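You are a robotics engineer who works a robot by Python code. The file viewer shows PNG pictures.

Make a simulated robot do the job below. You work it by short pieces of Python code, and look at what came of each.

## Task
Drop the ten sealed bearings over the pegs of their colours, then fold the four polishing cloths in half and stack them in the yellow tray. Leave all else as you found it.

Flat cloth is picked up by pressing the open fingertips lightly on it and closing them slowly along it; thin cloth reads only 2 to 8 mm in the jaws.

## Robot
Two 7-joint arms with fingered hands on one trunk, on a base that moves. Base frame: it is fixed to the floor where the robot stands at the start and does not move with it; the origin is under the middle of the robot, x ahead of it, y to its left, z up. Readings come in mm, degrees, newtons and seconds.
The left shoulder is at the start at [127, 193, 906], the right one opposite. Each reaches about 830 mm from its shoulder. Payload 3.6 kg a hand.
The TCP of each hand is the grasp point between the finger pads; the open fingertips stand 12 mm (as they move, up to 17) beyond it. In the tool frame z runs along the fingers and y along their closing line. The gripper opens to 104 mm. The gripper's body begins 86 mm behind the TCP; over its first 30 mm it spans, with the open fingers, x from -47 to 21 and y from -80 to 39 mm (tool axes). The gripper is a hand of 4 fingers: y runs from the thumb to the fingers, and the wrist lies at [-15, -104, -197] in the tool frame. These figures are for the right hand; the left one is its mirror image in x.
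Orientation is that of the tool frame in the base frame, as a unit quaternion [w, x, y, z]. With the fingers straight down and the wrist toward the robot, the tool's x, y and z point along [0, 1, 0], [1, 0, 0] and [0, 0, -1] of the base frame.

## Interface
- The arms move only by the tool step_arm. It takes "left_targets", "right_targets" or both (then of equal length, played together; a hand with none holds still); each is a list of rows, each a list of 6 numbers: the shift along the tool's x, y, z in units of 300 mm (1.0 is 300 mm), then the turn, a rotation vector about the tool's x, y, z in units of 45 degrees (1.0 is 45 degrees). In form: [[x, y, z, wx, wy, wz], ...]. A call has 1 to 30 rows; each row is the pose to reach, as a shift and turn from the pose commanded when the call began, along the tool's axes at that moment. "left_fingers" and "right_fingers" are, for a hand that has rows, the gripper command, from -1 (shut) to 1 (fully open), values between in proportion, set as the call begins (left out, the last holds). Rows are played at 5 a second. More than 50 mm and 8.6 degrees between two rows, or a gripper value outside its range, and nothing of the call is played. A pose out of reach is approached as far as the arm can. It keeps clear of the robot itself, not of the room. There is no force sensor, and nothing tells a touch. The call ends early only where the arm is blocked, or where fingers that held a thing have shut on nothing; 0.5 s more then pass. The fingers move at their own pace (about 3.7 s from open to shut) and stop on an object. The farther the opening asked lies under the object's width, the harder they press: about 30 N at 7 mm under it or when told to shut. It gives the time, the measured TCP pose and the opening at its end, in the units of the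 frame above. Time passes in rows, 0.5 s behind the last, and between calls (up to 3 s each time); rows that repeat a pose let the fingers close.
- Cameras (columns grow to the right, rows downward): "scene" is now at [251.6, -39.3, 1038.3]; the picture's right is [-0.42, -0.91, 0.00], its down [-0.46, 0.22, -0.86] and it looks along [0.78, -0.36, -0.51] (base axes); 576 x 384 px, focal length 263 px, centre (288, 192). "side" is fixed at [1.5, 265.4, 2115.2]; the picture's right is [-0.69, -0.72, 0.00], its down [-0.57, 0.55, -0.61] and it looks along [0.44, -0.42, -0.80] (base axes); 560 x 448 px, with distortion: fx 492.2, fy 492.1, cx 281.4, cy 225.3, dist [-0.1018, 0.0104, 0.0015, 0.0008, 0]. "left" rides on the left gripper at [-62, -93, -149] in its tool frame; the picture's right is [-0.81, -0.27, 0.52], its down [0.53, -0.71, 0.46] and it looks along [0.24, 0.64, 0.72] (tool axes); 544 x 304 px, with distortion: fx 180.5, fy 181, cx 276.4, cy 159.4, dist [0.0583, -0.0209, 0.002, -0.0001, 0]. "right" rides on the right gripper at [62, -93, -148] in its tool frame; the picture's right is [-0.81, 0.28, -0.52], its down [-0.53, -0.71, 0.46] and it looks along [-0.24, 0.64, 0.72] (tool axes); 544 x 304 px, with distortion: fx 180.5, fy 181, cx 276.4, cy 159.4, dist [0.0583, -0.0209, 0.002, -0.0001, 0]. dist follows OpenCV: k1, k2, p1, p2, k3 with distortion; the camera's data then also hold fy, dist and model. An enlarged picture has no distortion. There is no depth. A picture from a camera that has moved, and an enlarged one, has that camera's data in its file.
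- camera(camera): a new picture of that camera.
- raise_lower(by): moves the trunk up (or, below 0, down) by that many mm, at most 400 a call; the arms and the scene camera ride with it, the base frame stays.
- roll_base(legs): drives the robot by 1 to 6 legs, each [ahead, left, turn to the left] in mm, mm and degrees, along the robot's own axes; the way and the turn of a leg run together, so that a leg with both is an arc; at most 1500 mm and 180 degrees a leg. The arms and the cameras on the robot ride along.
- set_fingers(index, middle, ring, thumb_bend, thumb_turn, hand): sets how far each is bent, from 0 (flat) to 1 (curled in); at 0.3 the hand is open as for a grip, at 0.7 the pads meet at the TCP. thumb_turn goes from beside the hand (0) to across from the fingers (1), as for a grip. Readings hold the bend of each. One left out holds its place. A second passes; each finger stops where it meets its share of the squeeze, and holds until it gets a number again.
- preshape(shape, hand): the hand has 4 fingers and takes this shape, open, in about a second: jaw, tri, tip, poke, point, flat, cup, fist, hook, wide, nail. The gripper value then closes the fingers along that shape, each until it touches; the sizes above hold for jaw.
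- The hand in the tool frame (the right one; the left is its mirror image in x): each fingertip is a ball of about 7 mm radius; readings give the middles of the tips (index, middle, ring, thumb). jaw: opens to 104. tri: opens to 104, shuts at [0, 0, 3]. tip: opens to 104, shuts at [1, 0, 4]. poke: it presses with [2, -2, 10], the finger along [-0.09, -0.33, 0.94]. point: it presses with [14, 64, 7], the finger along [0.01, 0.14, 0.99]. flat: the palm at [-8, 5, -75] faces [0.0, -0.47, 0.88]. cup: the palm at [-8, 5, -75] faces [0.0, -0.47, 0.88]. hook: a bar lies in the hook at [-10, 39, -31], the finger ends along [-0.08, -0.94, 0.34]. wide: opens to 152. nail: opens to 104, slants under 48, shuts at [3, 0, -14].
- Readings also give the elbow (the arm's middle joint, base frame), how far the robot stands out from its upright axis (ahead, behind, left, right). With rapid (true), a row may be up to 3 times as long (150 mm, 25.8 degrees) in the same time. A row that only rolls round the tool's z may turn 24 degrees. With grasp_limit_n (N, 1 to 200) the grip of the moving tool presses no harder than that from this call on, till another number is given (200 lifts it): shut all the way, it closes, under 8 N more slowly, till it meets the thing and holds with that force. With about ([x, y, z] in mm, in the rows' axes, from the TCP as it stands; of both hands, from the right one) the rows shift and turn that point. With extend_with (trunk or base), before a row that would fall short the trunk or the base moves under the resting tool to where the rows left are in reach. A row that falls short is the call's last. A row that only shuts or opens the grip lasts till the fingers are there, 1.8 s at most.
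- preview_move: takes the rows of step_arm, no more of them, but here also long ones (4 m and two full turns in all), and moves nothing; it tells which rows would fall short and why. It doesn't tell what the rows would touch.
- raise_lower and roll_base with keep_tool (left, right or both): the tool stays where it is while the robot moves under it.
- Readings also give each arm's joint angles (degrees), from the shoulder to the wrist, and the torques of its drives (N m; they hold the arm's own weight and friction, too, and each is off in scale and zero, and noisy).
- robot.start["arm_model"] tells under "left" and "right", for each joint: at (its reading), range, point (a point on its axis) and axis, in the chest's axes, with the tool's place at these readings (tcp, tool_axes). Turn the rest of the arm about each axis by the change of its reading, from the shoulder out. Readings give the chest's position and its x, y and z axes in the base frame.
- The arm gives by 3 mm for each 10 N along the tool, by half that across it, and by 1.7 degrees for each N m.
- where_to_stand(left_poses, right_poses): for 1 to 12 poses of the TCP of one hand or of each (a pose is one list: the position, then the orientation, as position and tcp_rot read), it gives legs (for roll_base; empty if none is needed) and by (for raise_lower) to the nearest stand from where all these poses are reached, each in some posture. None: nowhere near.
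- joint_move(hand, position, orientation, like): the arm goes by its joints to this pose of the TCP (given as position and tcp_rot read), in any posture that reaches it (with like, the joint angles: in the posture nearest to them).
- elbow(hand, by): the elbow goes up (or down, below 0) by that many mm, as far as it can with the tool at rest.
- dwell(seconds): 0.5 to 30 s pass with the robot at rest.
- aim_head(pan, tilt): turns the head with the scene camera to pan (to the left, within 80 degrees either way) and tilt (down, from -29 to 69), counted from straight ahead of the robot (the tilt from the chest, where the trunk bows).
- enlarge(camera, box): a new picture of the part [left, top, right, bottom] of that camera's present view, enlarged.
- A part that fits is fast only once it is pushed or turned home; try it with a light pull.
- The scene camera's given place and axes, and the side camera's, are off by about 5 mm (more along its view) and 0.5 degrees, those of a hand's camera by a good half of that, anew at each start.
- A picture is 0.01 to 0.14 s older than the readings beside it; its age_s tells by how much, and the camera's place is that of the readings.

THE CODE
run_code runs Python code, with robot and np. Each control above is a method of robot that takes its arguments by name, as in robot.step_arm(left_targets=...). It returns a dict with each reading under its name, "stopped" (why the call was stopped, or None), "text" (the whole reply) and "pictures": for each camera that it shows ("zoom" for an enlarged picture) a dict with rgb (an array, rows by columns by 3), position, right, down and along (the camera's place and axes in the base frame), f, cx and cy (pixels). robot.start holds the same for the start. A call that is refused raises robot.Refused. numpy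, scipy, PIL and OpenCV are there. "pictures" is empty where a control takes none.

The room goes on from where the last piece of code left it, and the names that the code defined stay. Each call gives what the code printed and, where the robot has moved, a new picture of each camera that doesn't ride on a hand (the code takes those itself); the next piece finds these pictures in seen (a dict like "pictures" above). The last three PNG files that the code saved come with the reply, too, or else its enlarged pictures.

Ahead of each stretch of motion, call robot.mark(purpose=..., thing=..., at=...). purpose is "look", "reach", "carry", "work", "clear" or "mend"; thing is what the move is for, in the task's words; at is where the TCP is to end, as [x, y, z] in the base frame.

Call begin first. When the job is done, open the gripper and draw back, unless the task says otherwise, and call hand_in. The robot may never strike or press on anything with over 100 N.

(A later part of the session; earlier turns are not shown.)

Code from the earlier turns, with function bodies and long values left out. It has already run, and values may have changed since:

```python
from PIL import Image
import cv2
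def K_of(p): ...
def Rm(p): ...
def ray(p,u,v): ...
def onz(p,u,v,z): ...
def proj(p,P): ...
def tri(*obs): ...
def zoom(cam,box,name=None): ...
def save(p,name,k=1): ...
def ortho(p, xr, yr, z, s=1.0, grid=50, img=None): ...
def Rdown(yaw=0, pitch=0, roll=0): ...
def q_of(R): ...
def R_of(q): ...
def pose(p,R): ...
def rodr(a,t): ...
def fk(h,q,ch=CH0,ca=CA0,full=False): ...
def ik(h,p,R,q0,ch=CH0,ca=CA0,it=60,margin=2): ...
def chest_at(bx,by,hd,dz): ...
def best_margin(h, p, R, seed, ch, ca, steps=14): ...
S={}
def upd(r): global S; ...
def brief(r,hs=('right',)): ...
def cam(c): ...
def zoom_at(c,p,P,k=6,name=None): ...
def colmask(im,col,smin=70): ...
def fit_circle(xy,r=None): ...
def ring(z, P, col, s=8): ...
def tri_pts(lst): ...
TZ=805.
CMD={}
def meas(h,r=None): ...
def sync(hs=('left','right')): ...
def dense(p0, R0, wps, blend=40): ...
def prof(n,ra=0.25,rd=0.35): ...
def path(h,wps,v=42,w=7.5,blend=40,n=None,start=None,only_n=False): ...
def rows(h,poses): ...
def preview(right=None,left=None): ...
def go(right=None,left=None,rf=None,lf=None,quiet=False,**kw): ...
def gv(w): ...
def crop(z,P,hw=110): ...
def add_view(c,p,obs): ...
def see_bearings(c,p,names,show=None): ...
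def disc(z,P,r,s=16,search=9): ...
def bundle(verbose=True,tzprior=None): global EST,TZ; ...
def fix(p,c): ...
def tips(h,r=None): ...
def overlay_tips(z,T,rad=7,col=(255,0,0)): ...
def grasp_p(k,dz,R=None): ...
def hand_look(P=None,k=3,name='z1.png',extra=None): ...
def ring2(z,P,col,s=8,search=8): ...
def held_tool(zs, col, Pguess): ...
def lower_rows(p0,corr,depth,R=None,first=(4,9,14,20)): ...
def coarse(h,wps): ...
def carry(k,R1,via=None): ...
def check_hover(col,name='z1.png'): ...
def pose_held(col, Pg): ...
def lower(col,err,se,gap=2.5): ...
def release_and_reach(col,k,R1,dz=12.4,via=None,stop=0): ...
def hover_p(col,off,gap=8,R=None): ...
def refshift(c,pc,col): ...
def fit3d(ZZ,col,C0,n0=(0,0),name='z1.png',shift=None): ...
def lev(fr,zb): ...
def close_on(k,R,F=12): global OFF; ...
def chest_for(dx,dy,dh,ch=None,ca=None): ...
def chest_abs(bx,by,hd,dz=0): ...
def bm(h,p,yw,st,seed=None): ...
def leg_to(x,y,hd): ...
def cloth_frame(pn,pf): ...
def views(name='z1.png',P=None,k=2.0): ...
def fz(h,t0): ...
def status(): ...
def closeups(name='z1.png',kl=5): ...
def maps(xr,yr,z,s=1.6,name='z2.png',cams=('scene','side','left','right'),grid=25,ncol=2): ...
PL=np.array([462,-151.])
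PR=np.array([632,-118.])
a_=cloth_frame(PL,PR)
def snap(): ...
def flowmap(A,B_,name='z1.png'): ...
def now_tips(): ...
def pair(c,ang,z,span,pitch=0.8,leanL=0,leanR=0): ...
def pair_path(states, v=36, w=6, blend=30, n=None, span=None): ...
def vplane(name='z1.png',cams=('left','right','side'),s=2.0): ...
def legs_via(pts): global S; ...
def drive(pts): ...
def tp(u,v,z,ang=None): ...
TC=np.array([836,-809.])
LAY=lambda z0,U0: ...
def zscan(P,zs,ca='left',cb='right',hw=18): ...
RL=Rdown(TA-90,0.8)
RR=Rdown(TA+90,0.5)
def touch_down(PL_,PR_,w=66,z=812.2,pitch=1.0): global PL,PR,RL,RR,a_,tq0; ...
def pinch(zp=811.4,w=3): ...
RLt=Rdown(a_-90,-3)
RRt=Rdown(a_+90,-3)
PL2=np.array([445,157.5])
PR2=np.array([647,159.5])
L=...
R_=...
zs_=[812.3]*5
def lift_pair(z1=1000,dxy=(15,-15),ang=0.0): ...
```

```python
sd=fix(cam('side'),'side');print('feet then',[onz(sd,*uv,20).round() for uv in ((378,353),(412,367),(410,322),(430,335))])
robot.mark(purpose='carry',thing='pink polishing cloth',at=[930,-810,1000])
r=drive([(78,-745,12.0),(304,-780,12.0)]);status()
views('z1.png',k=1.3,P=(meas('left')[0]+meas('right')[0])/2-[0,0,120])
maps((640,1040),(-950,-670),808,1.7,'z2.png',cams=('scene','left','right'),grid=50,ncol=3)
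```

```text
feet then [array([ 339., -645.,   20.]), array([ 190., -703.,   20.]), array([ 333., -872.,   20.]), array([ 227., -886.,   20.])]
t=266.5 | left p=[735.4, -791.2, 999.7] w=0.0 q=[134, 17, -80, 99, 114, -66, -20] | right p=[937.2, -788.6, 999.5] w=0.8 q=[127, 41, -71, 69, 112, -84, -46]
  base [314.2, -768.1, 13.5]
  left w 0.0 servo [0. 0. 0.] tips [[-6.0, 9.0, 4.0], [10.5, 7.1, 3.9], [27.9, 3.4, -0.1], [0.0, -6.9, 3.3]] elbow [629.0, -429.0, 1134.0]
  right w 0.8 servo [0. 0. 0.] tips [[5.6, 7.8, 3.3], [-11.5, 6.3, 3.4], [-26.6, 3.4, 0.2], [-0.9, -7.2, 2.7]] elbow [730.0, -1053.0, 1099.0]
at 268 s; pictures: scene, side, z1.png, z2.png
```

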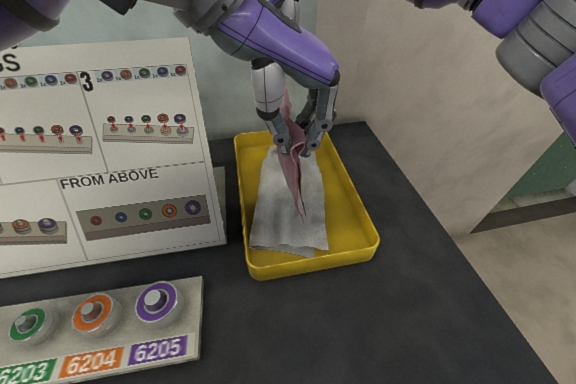

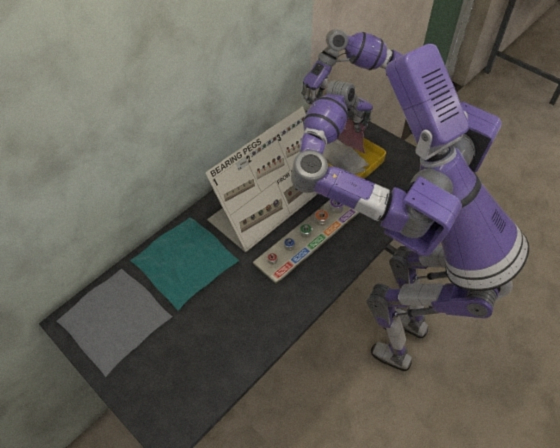

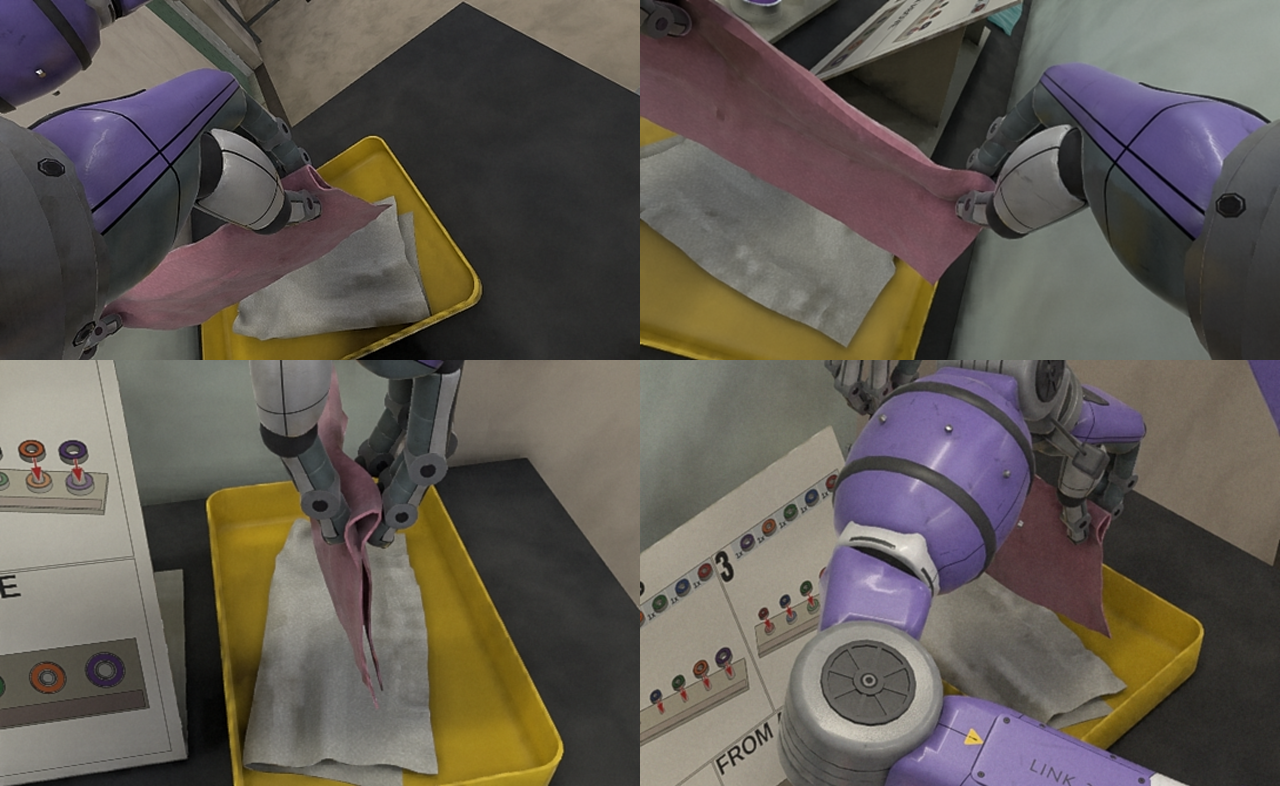

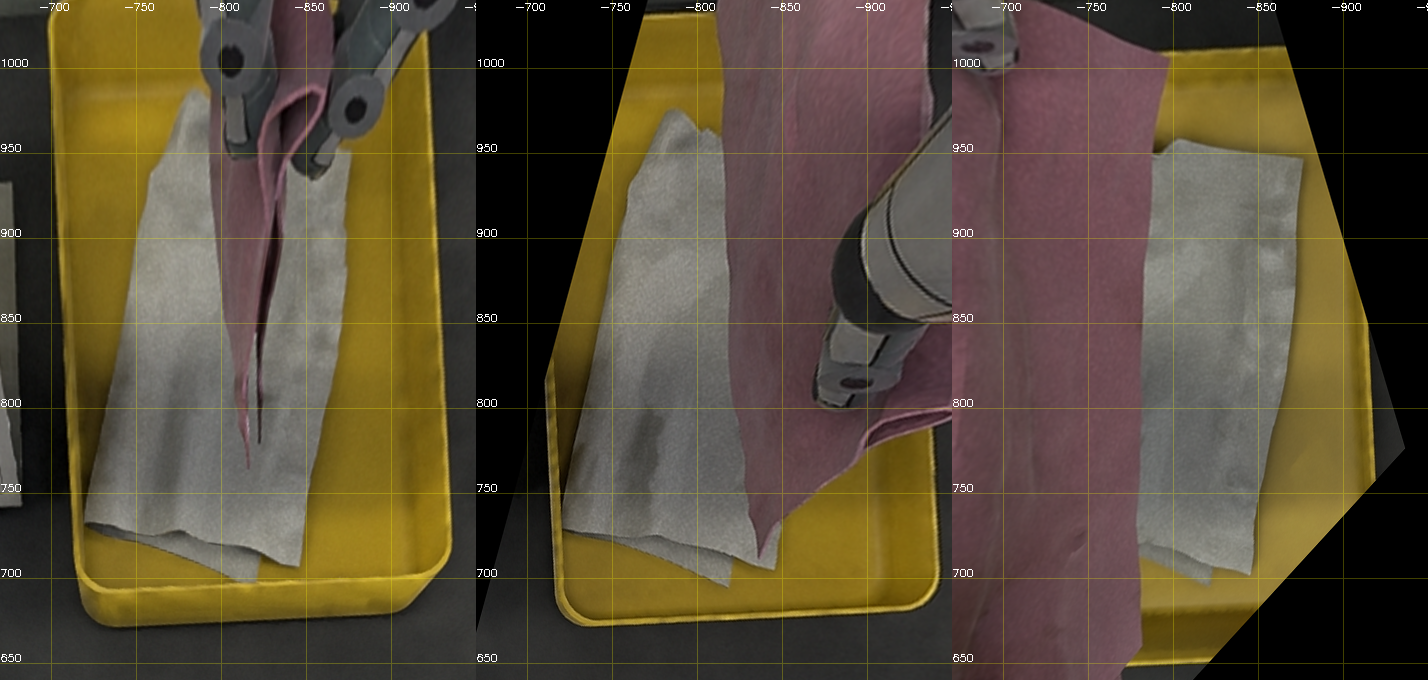

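```python
def lay_states(U0,zs,L,vend,ang):
    v0=vend-L-6
    return [tp(U0,v0+4,zs+L+55,ang),tp(U0,v0,zs+L+12,ang),tp(U0,v0+5,zs+L-3,ang),tp(U0,v0+26,zs+L-17,ang),tp(U0,v0+0.62*(L+6),zs+L*0.55,ang),tp(U0,vend-12,zs+29,ang),tp(U0,vend,zs+18,ang)]
def lay(U0,zs,L,vend,ang):
    st=lay_states(U0,zs,L,vend,ang)
    a=pair_path(st[:2],v=34,blend=25);keep=dict(CMD);CMD['left']=a['left'][-1];CMD['right']=a['right'][-1]
    b=pair_path(st[2:],v=15,blend=12);CMD.update(keep)
    pp={h:a[h]+b[h] for h in a}
    r=preview(**pp);assert 'every row' in r['text']
    go(**pp);status()
robot.mark(purpose='carry',thing='pink polishing cloth',at=[935,-780,826])
lay(-2,808,87,33,-1.5)
views('z1.png',k=1.3,P=np.r_[TC,830])
maps((640,1040),(-950,-670),809,1.7,'z2.png',cams=('scene','left','right'),grid=50,ncol=3)
```

```text
every row is in reach
left fingertips at the last pose, as now bent (base frame): [[725.0, -783.0, 822.0], [742.0, -781.0, 822.0], [759.0, -777.0, 826.0], [731.0, -766.0, 823.0]]
right fingertips at the last pose, as now bent (base frame): [[927.0, -770.0, 822.0], [944.0, -772.0, 822.0], [960.0, -776.0, 826.0], [933.0, -786.0, 823.0]]
t=271.6 | left p=[731.4, -773.0, 826.7] w=0.0 q=[118, 21, -93, 104, 99, -52, -27] | right p=[933.4, -778.5, 826.7] w=0.8 q=[109, 43, -75, 76, 106, -66, -50]
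  left w 0.0 servo [-0.2  0.5  0.6] tips [[-5.3, 8.9, 4.3], [10.5, 7.1, 3.9], [28.0, 1.9, -0.1], [0.3, -7.4, 3.8]] elbow [623.0, -408.0, 1044.0]
  right w 0.8 servo [0.  0.3 0.8] tips [[5.6, 7.8, 3.3], [-11.8, 6.6, 3.3], [-26.6, 3.4, 0.2], [-0.9, -7.2, 2.7]] elbow [720.0, -1068.0, 1019.0]
at 272 s; pictures: scene, side, z1.png, z2.png
```

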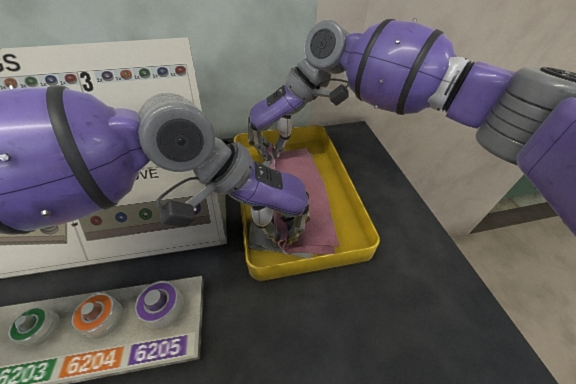

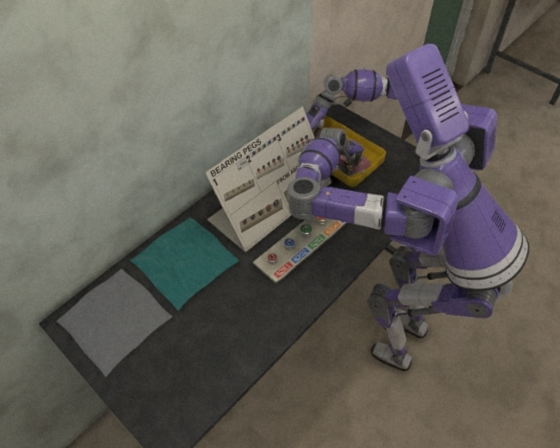

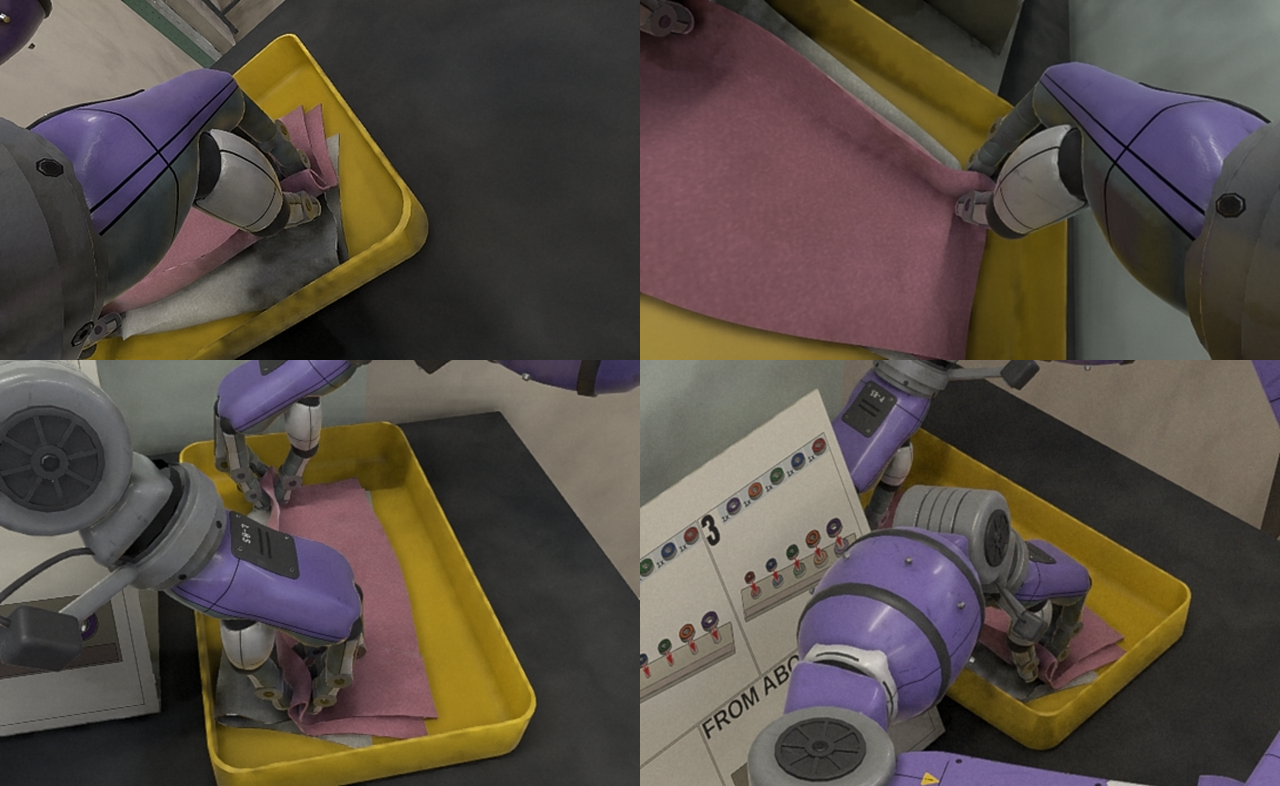

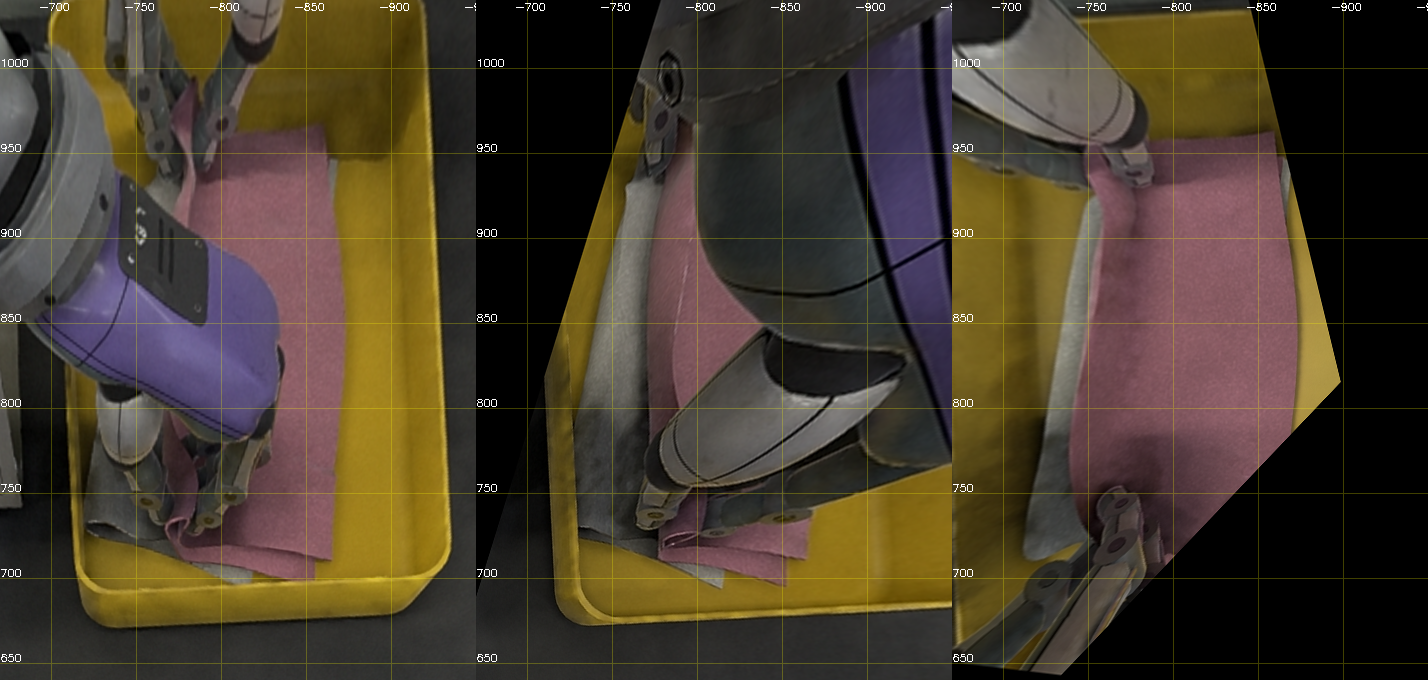

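```python
def release_cloth(dl=19,dr=24):
    out={}
    for h,d in (('left',dl),('right',dr)):
        p,R=CMD[h]
        out[h]=[(p,R),(p+[0,0,2],R),(p+[0,0.35*d,5],R),(p+[0,0.75*d,9],R),(p+[0,d,16],R),(p+[0,d,30],R),(p+[0,d-8,50],R),(p+[0,d-25,70],R),(np.r_[p[0],-812,910],R),(np.r_[p[0],-818,913],R)]
    go(left=out['left'],right=out['right'],lf=gv(17),rf=gv(17),grasp_limit_n=200);status()
robot.mark(purpose='clear',thing='pink polishing cloth',at=[933,-818,913])
release_cloth()
views('z1.png',k=1.3,P=np.r_[TC,830])
maps((640,1040),(-950,-670),811,1.7,'z2.png',cams=('scene','left','right'),grid=50,ncol=3)
```

```text
t=274.7 | left p=[731.4, -817.8, 913.2] w=14.4 q=[127, 14, -88, 101, 106, -57, -20] | right p=[933.7, -818.1, 913.5] w=18.4 q=[117, 48, -73, 77, 111, -75, -49]
  left w 14.4 servo [-0.2  0.2  0.2] tips [[-6.2, 14.4, 3.8], [12.0, 15.0, 3.7], [28.0, 16.0, -0.4], [-0.2, -16.3, 3.2]] elbow [641.0, -445.0, 1096.0]
  right w 18.4 servo [ 0.3 -0.1  0.5] tips [[6.6, 15.8, 3.9], [-11.3, 15.7, 3.8], [-26.8, 16.5, 0.1], [-0.8, -15.8, 2.8]] elbow [713.0, -1091.0, 1059.0]
at 275 s; pictures: scene, side, z1.png, z2.png
```

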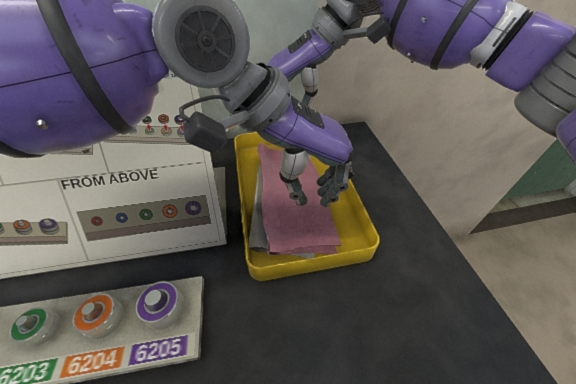

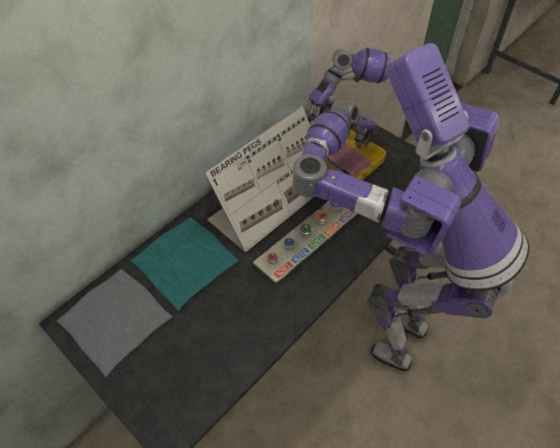

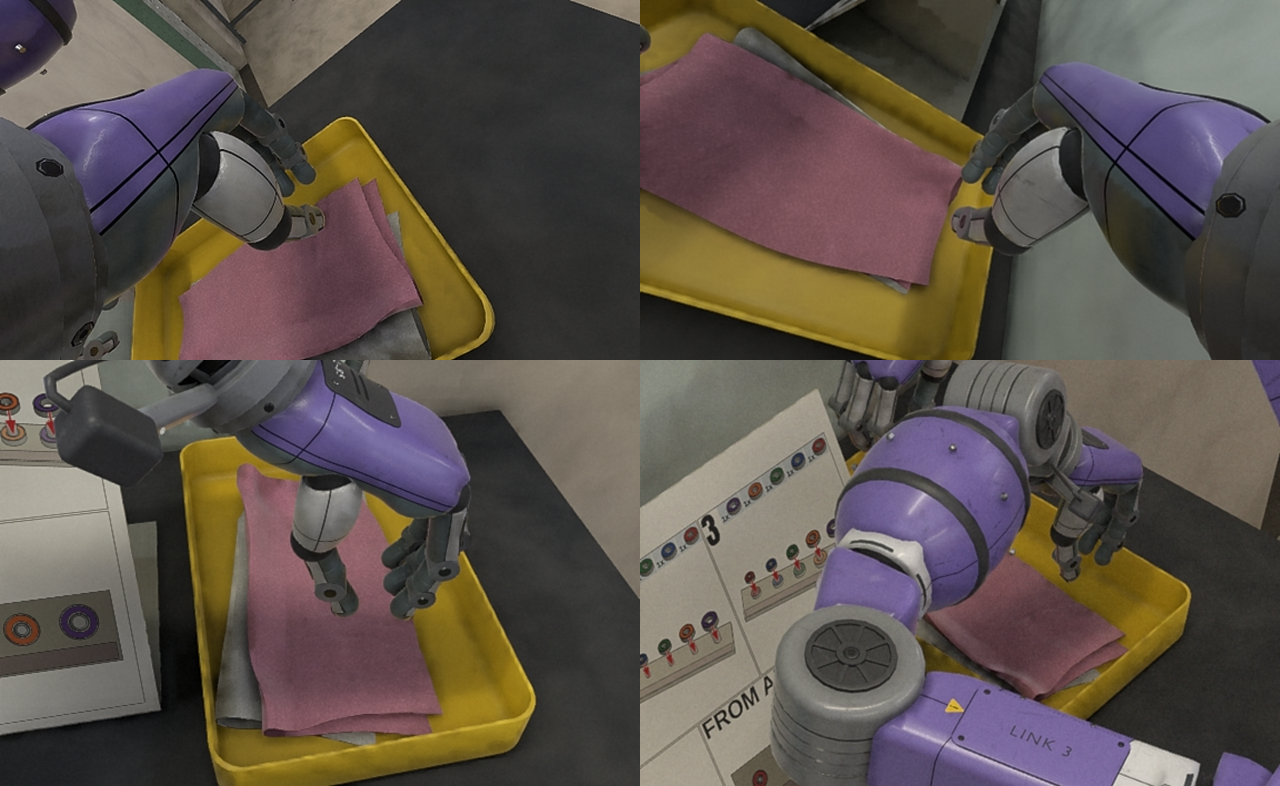

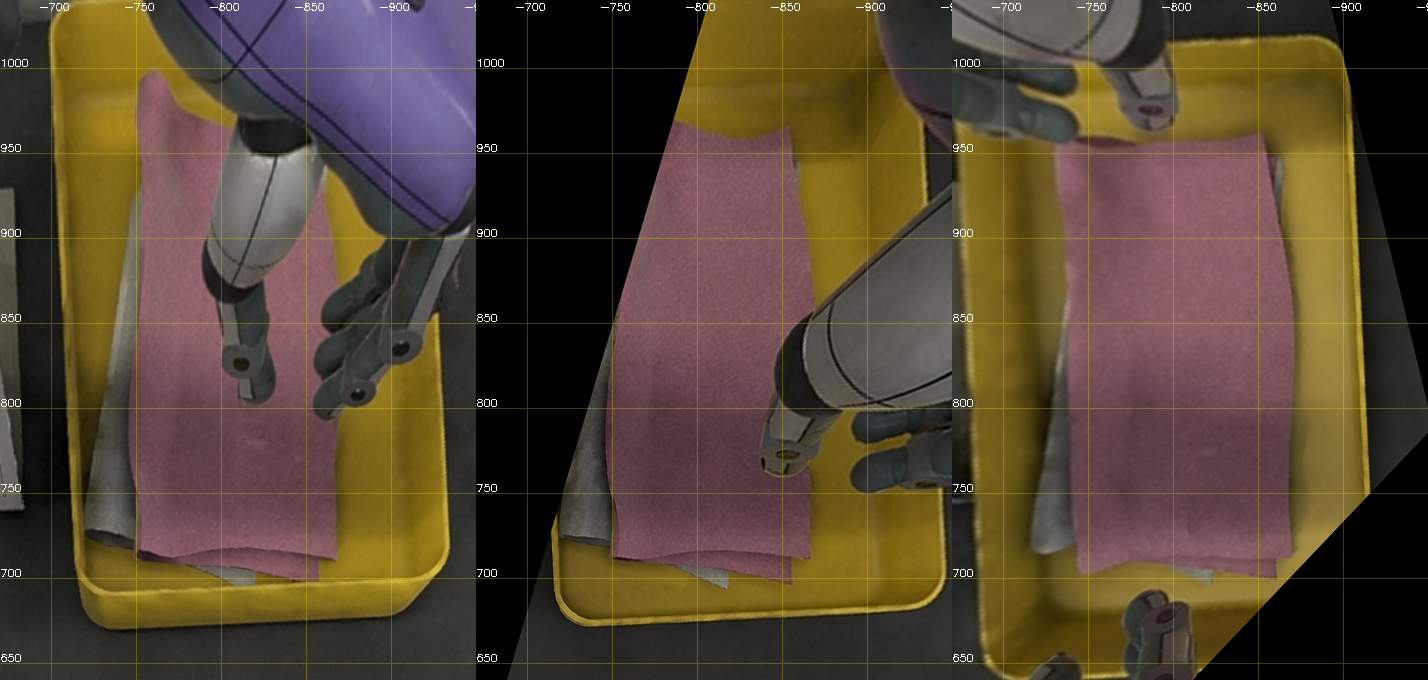

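```python
z=fix(zoom('side',[0,290,180,434]),'side');Image.fromarray(ortho(z,(700,1300),(300,1200),0,1.0,50)).save('z1.png')
z=fix(zoom('side',[20,190,260,382]),'side');Image.fromarray(ortho(z,(650,1050),(-300,380),TZ+2,1.8,25)).save('z2.png')
# wall by stereo on its texture
pa=fix(cam('scene'),'scene');pb=fix(cam('side'),'side')
def wallimg(p,x0):
    ys=np.arange(-680,-1000,-2.);zs=np.arange(1050,870,-2.);Y,Z=np.meshgrid(ys,zs)
    P=np.stack([x0-(Y+800)*np.tan(np.radians(3.6)),Y,Z],-1);uv=proj(p,P.reshape(-1,3)).reshape(*Y.shape,2).astype(np.float32)
    return cv2.remap(np.ascontiguousarray(p['rgb']),uv[...,0],uv[...,1],cv2.INTER_LINEAR)
for name,c,sts in [('teal',(851,-99),[(330,-100,12),(310,-110,15),(300,-130,20)]),('grey',(828,176),[(300,60,15),(290,70,20),(280,90,20)])]:
    for st in sts:
        print(name,st)
        for z in (812,1000):
            print('   z',z,'L',bm('left',(c[0]-102,c[1],z),-87,st),'R',bm('right',(c[0]+100,c[1],z),93,st))
```

```text
teal (330, -100, 12)
   z 812 L (36, [91, 19, -63, 107, 77, -77, -23], [611, 237, 917]) R (50, [114, 37, -83, 69, 112, -65, -57], [743, -379, 1027])
   z 1000 L (40, [126, 21, -69, 103, 106, -75, -14], [648, 252, 1092]) R (34, [135, 35, -84, 65, 121, -80, -50], [745, -368, 1124])
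teal (310, -110, 15)
   z 812 L (43, [116, 20, -91, 100, 98, -53, -28], [610, 254, 1028]) R (49, [114, 38, -82, 64, 113, -66, -59], [736, -370, 1027])
   z 1000 L (39, [130, 18, -75, 96, 112, -72, -22], [616, 243, 1112]) R (33, [135, 36, -84, 60, 121, -81, -52], [738, -358, 1124])
teal (300, -130, 20)
   z 812 L (38, [117, 15, -92, 93, 103, -55, -36], [582, 235, 1031]) R (49, [113, 42, -81, 66, 113, -65, -58], [740, -376, 1027])
   z 1000 L (35, [131, 13, -75, 89, 114, -73, -29], [588, 225, 1115]) R (33, [135, 40, -84, 61, 119, -81, -50], [743, -364, 1121])
grey (300, 60, 15)
   z 812 L (38, [97, 34, -67, 106, 93, -72, -38], [532, 480, 958]) R (47, [118, 25, -91, 59, 115, -59, -52], [742, -128, 1039])
   z 1000 L (38, [132, 35, -77, 102, 120, -74, -33], [551, 488, 1114]) R (36, [133, 22, -80, 54, 115, -78, -44], [740, -114, 1122])
grey (290, 70, 20)
   z 812 L (45, [108, 27, -80, 98, 99, -66, -41], [528, 483, 993]) R (53, [114, 34, -83, 64, 110, -61, -51], [741, -129, 1027])
   z 1000 L (37, [129, 24, -74, 95, 117, -77, -34], [544, 478, 1106]) R (35, [132, 31, -79, 59, 114, -79, -43], [743, -115, 1117])
grey (280, 90, 20)
   z 812 L (46, [116, 23, -90, 95, 106, -58, -42], [537, 491, 1028]) R (52, [114, 35, -83, 62, 111, -63, -54], [730, -117, 1027])
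   z 1000 L (38, [130, 21, -74, 92, 116, -76, -34], [546, 481, 1109]) R (35, [135, 33, -85, 57, 119, -79, -47], [731, -104, 1126])
at 275 s; pictures: z1.png, z2.png
```

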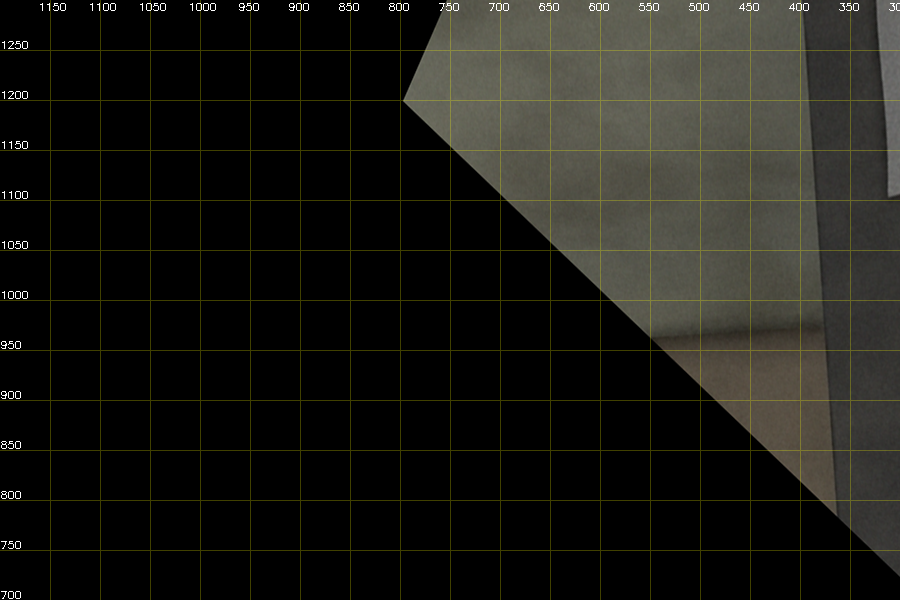

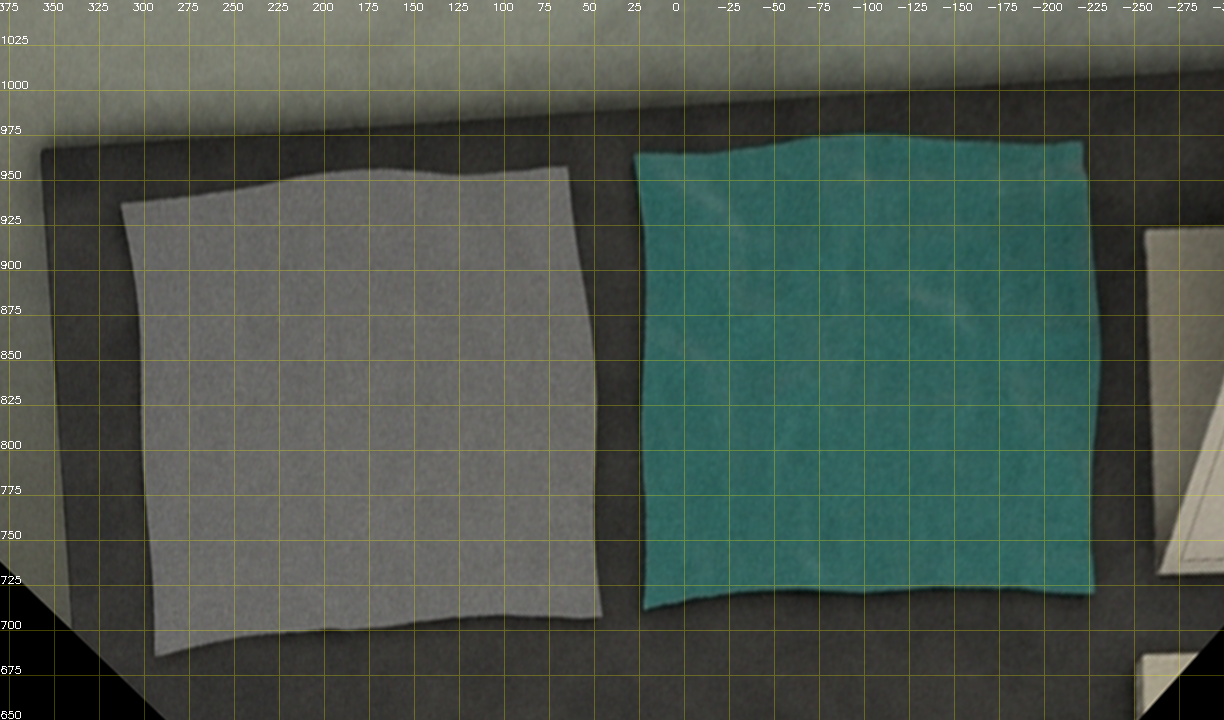

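```python
robot.mark(purpose='reach',thing='teal polishing cloth',at=[748,-105,813])
def park_for_pull():
    b=np.array(S['robot x, y, heading'][:2])
    wl=[(np.r_[b+[395,-15],930],CMD['left'][1])];wr=[(np.r_[b+[560,-200],945],Rdown(85,0.5)),(np.r_[b+[470,-280],950],Rdown(78,0.5))]
    n=max(path('left',wl,only_n=True),path('right',wr,only_n=True));pp=dict(left=path('left',wl,n=n),right=path('right',wr,n=n))
    assert 'every row' in preview(**pp)['text'];go(**pp)
park_for_pull()
r=drive([(172,-100,11.0)]);status()
maps((660,1020),(-280,80),TZ+3,1.8,'z2.png',cams=('scene','side'),grid=25)
```

```text
every row is in reach
left fingertips at the last pose, as now bent (base frame): [[703.0, -798.0, 926.0], [721.0, -798.0, 926.0], [737.0, -800.0, 930.0], [710.0, -767.0, 927.0]]
right fingertips at the last pose, as now bent (base frame): [[781.0, -1031.0, 946.0], [798.0, -1034.0, 946.0], [814.0, -1038.0, 950.0], [781.0, -1063.0, 947.0]]
t=277.0 | left p=[709.5, -783.4, 930.2] w=14.4 q=[129, 21, -86, 109, 108, -58, -19] | right p=[783.6, -1047.9, 949.8] w=18.4 q=[115, 97, -69, 107, 125, -78, -54]
t=283.2 | left p=[567.7, -137.5, 930.2] w=14.4 q=[129, 21, -86, 109, 108, -58, -19] | right p=[629.4, -405.2, 950.7] w=18.4 q=[115, 97, -69, 106, 125, -78, -54]
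  base [171.1, -108.1, 10.6]
  left w 14.4 servo [0. 0. 0.] tips [[-6.2, 14.4, 3.8], [12.0, 15.0, 3.7], [28.0, 16.0, -0.4], [-0.2, -16.3, 3.2]] elbow [500.0, 240.0, 1105.0]
  right w 18.4 servo [0. 0. 0.] tips [[6.6, 15.8, 3.9], [-11.3, 15.7, 3.8], [-26.8, 16.5, 0.1], [-0.8, -15.8, 2.8]] elbow [342.0, -587.0, 1088.0]
at 283 s; pictures: scene, side, z2.png
```

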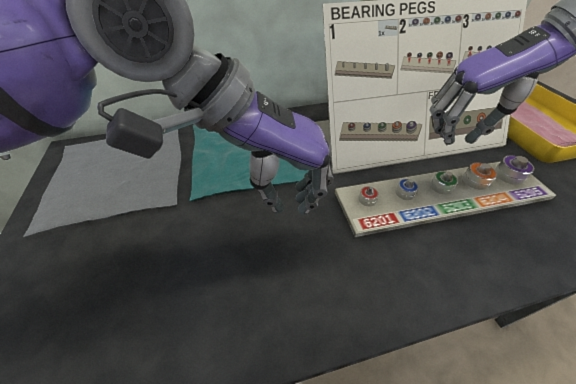

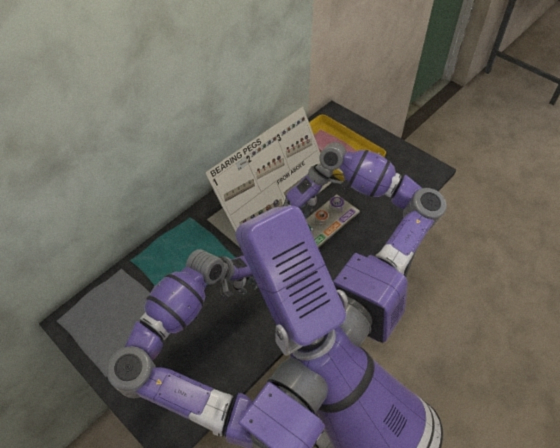

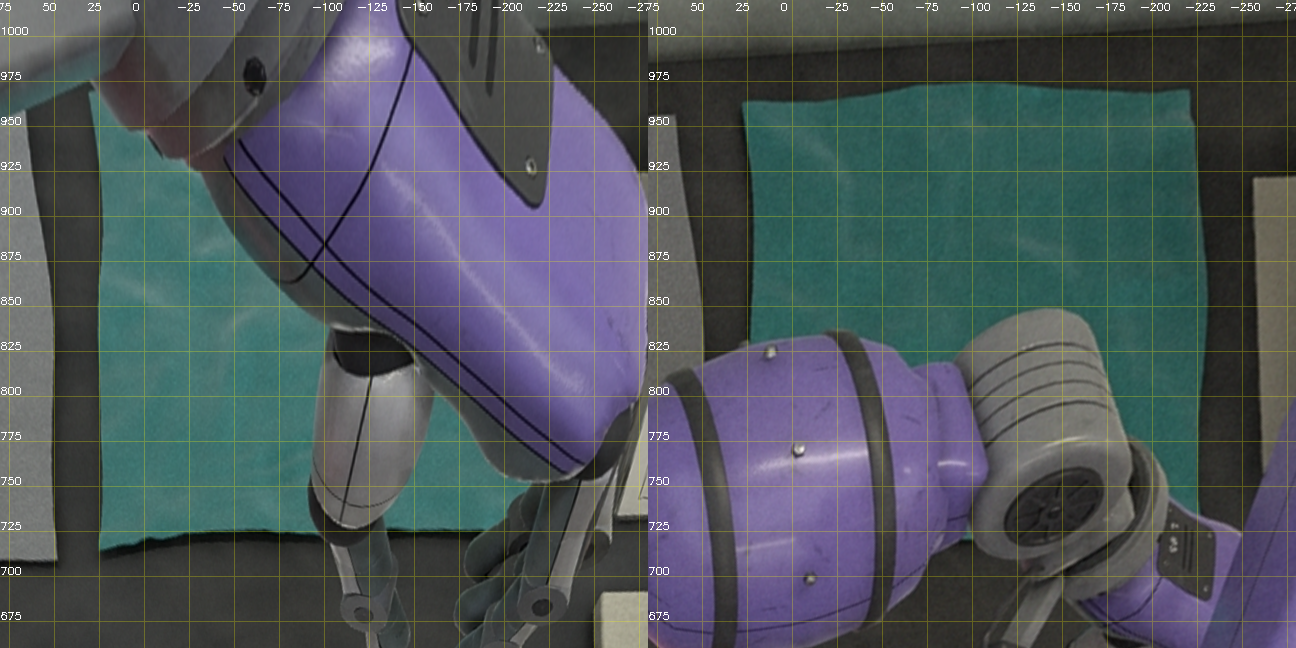

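```python
PL=np.array([747,-106.]);RL=Rdown(1.0-90,0.6)
L=path('left',[(np.r_[PL-[15,0],870],RL),(np.r_[PL,822],RL)],v=34,blend=35)+[(np.r_[PL,816],RL),(np.r_[PL,812.6],RL)]
assert 'every row' in preview(left=L)['text']
go(left=L,lf=gv(66));status();print((tips('left')[:,2]-TZ).round(1))
closeups('z3.png',3)
```

```text
every row is in reach
left fingertips at the last pose, as now bent (base frame): [[741.0, -122.0, 808.0], [759.0, -122.0, 808.0], [775.0, -122.0, 812.0], [747.0, -91.0, 809.0]]
t=285.6 | left p=[746.9, -107.4, 812.3] w=67.0 q=[114, 6, -86, 57, 111, -64, -56]
  left w 67.0 servo [-0.1 -1.4 -0.3] tips [[-5.8, 39.5, 4.3], [10.9, 39.9, 3.4], [27.1, 40.4, 0.1], [-0.6, -41.2, 3.4]] elbow [524.0, 163.0, 1026.0]
  right w 18.4 servo [ 0.  -1.1 -0.3] tips [[6.6, 15.8, 3.9], [-11.3, 15.7, 3.8], [-26.8, 16.5, 0.1], [-0.8, -15.8, 2.8]] elbow [342.0, -587.0, 1088.0]
[ 6.3  7.1 10.3  6.4]
at 286 s; pictures: scene, side, z3.png
```

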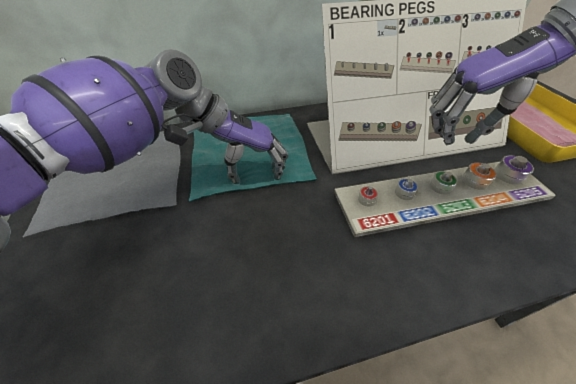

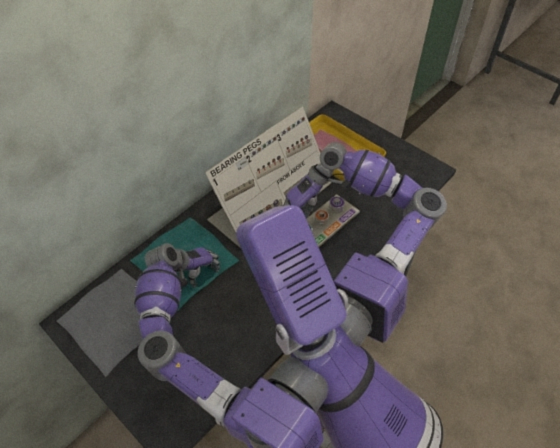

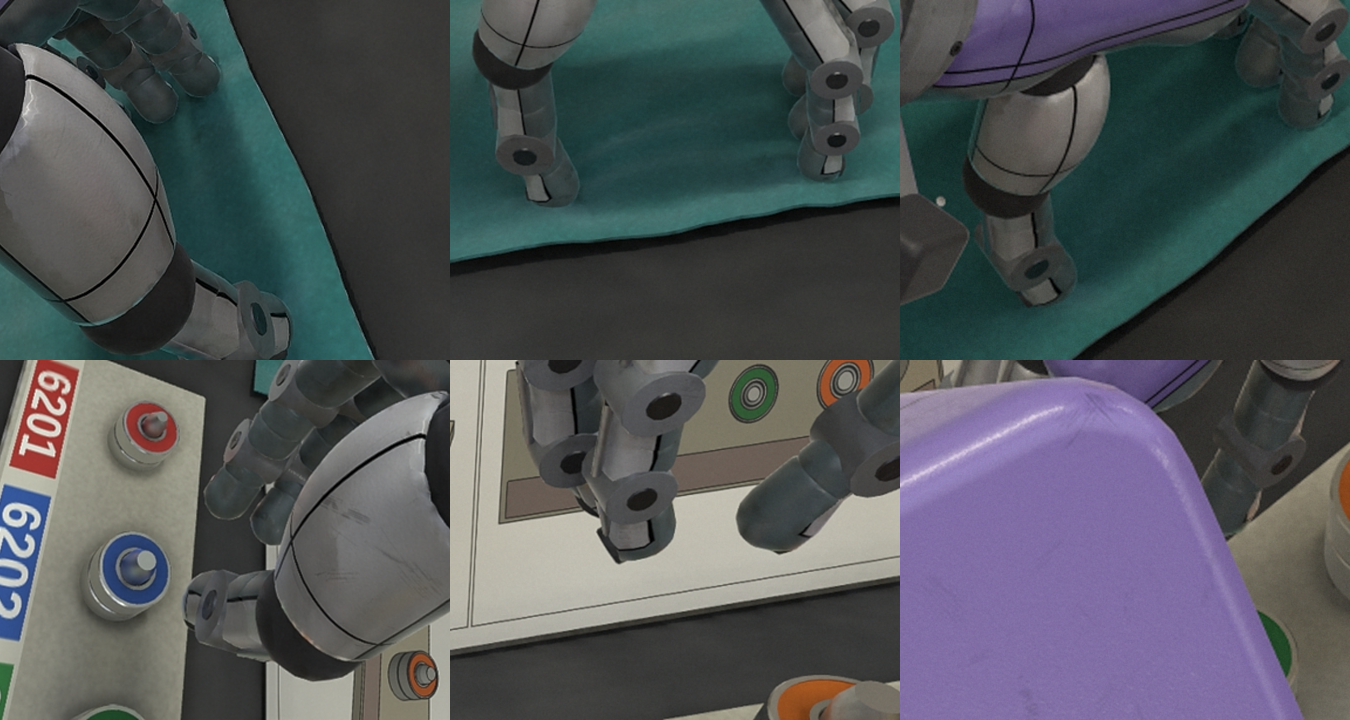

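```python
robot.mark(purpose='carry',thing='teal polishing cloth',at=[515,-100,812])
zp=811.1
L=[(np.r_[PL-[d,0],zp],RL) for d in (0,3,9,18,30,44)]
go(left=L);status();print((tips('left')[:,2]-TZ).round(1))
maps((620,1020),(-280,80),TZ+3,1.6,'z2.png',cams=('scene','left'),grid=25)
```

```text
t=287.3 | left p=[703.4, -107.7, 812.0] w=66.6 q=[115, 14, -89, 76, 108, -58, -46]
  left w 66.6 servo [ 0.4 -1.7  0.9] tips [[-5.9, 40.0, 4.0], [10.9, 39.9, 3.4], [27.1, 40.4, 0.1], [1.1, -40.8, 3.2]] elbow [513.0, 204.0, 1028.0]
  right w 18.4 servo [ 0.  -1.2 -0.4] tips [[6.6, 15.8, 3.9], [-11.3, 15.7, 3.8], [-26.8, 16.5, 0.1], [-0.8, -15.8, 2.8]] elbow [342.0, -587.0, 1088.0]
[ 6.3  6.9 10.2  6.3]
at 287 s; pictures: scene, side, z2.png
```

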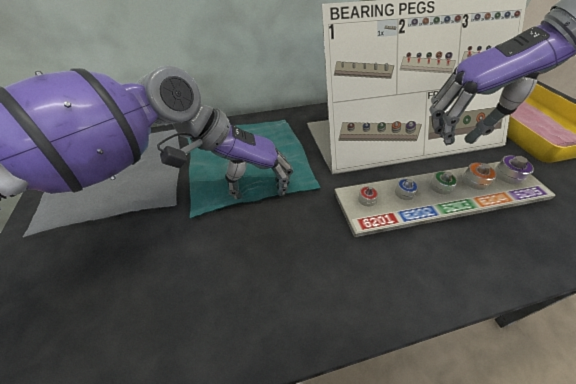

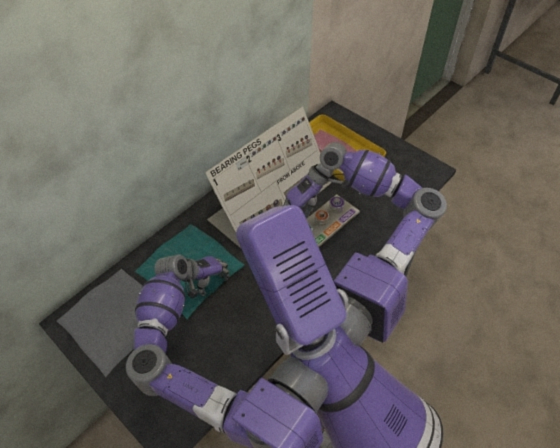

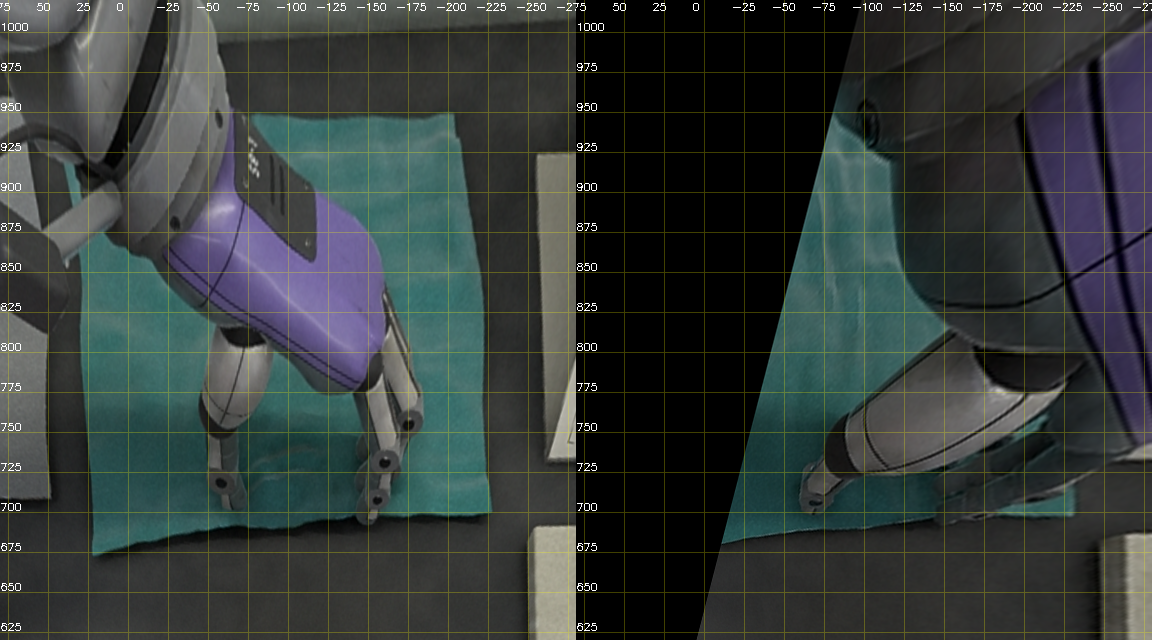

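```python
def near_edge(ys,col='teal',z=TZ+3,x0=None):
    p=fix(zoom_at('scene',fix(cam('scene'),'scene'),[x0 or meas('left')[0][0],np.mean(ys),z],2.5),'scene');out=[]
    xs=np.arange(380,800,0.5)
    for y in ys:
        uv=proj(p,np.c_[xs,np.full(len(xs),y),np.full(len(xs),z)]).astype(np.float32)
        px=cv2.remap(p['rgb'],uv[None,:,0],uv[None,:,1],cv2.INTER_LINEAR)[0].astype(int)
        m=(px[:,1]-px[:,0]>22) if col=='teal' else (px.min(1)>95)
        out.append(float(xs[m.argmax()]) if m.any() else None)
    return out
print(near_edge([10,-30,-100,-190,-215]))
L=[(np.r_[PL-[44+d,0],zp-0.3],RL) for d in (3,8,14,20,27,34,41,48)]
go(left=L);status();print((tips('left')[:,2]-TZ).round(1))
print(near_edge([10,-30,-100,-190,-215]))
maps((580,980),(-280,80),TZ+3,1.6,'z2.png',cams=('scene','left'),grid=25)
```

```text
[676.5, 686.0, 691.0, 698.5, 698.5]
t=289.4 | left p=[655.2, -106.7, 812.4] w=70.0 q=[116, 20, -92, 91, 104, -54, -37]
  left w 70.0 servo [ 0.2 -0.7  1.6] tips [[-5.9, 40.0, 4.0], [10.2, 39.2, 3.8], [28.4, 39.5, -0.4], [1.1, -39.7, 4.2]] elbow [501.0, 235.0, 1034.0]
  right w 18.4 servo [ 0.  -1.2 -0.3] tips [[6.6, 15.8, 3.9], [-11.3, 15.7, 3.8], [-26.8, 16.5, 0.1], [-0.8, -15.8, 2.8]] elbow [342.0, -587.0, 1087.0]
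[ 6.6  6.8 11.   5.7]
[627.5, 637.5, 643.5, 654.0, 653.5]
at 289 s; pictures: scene, side, z2.png
```

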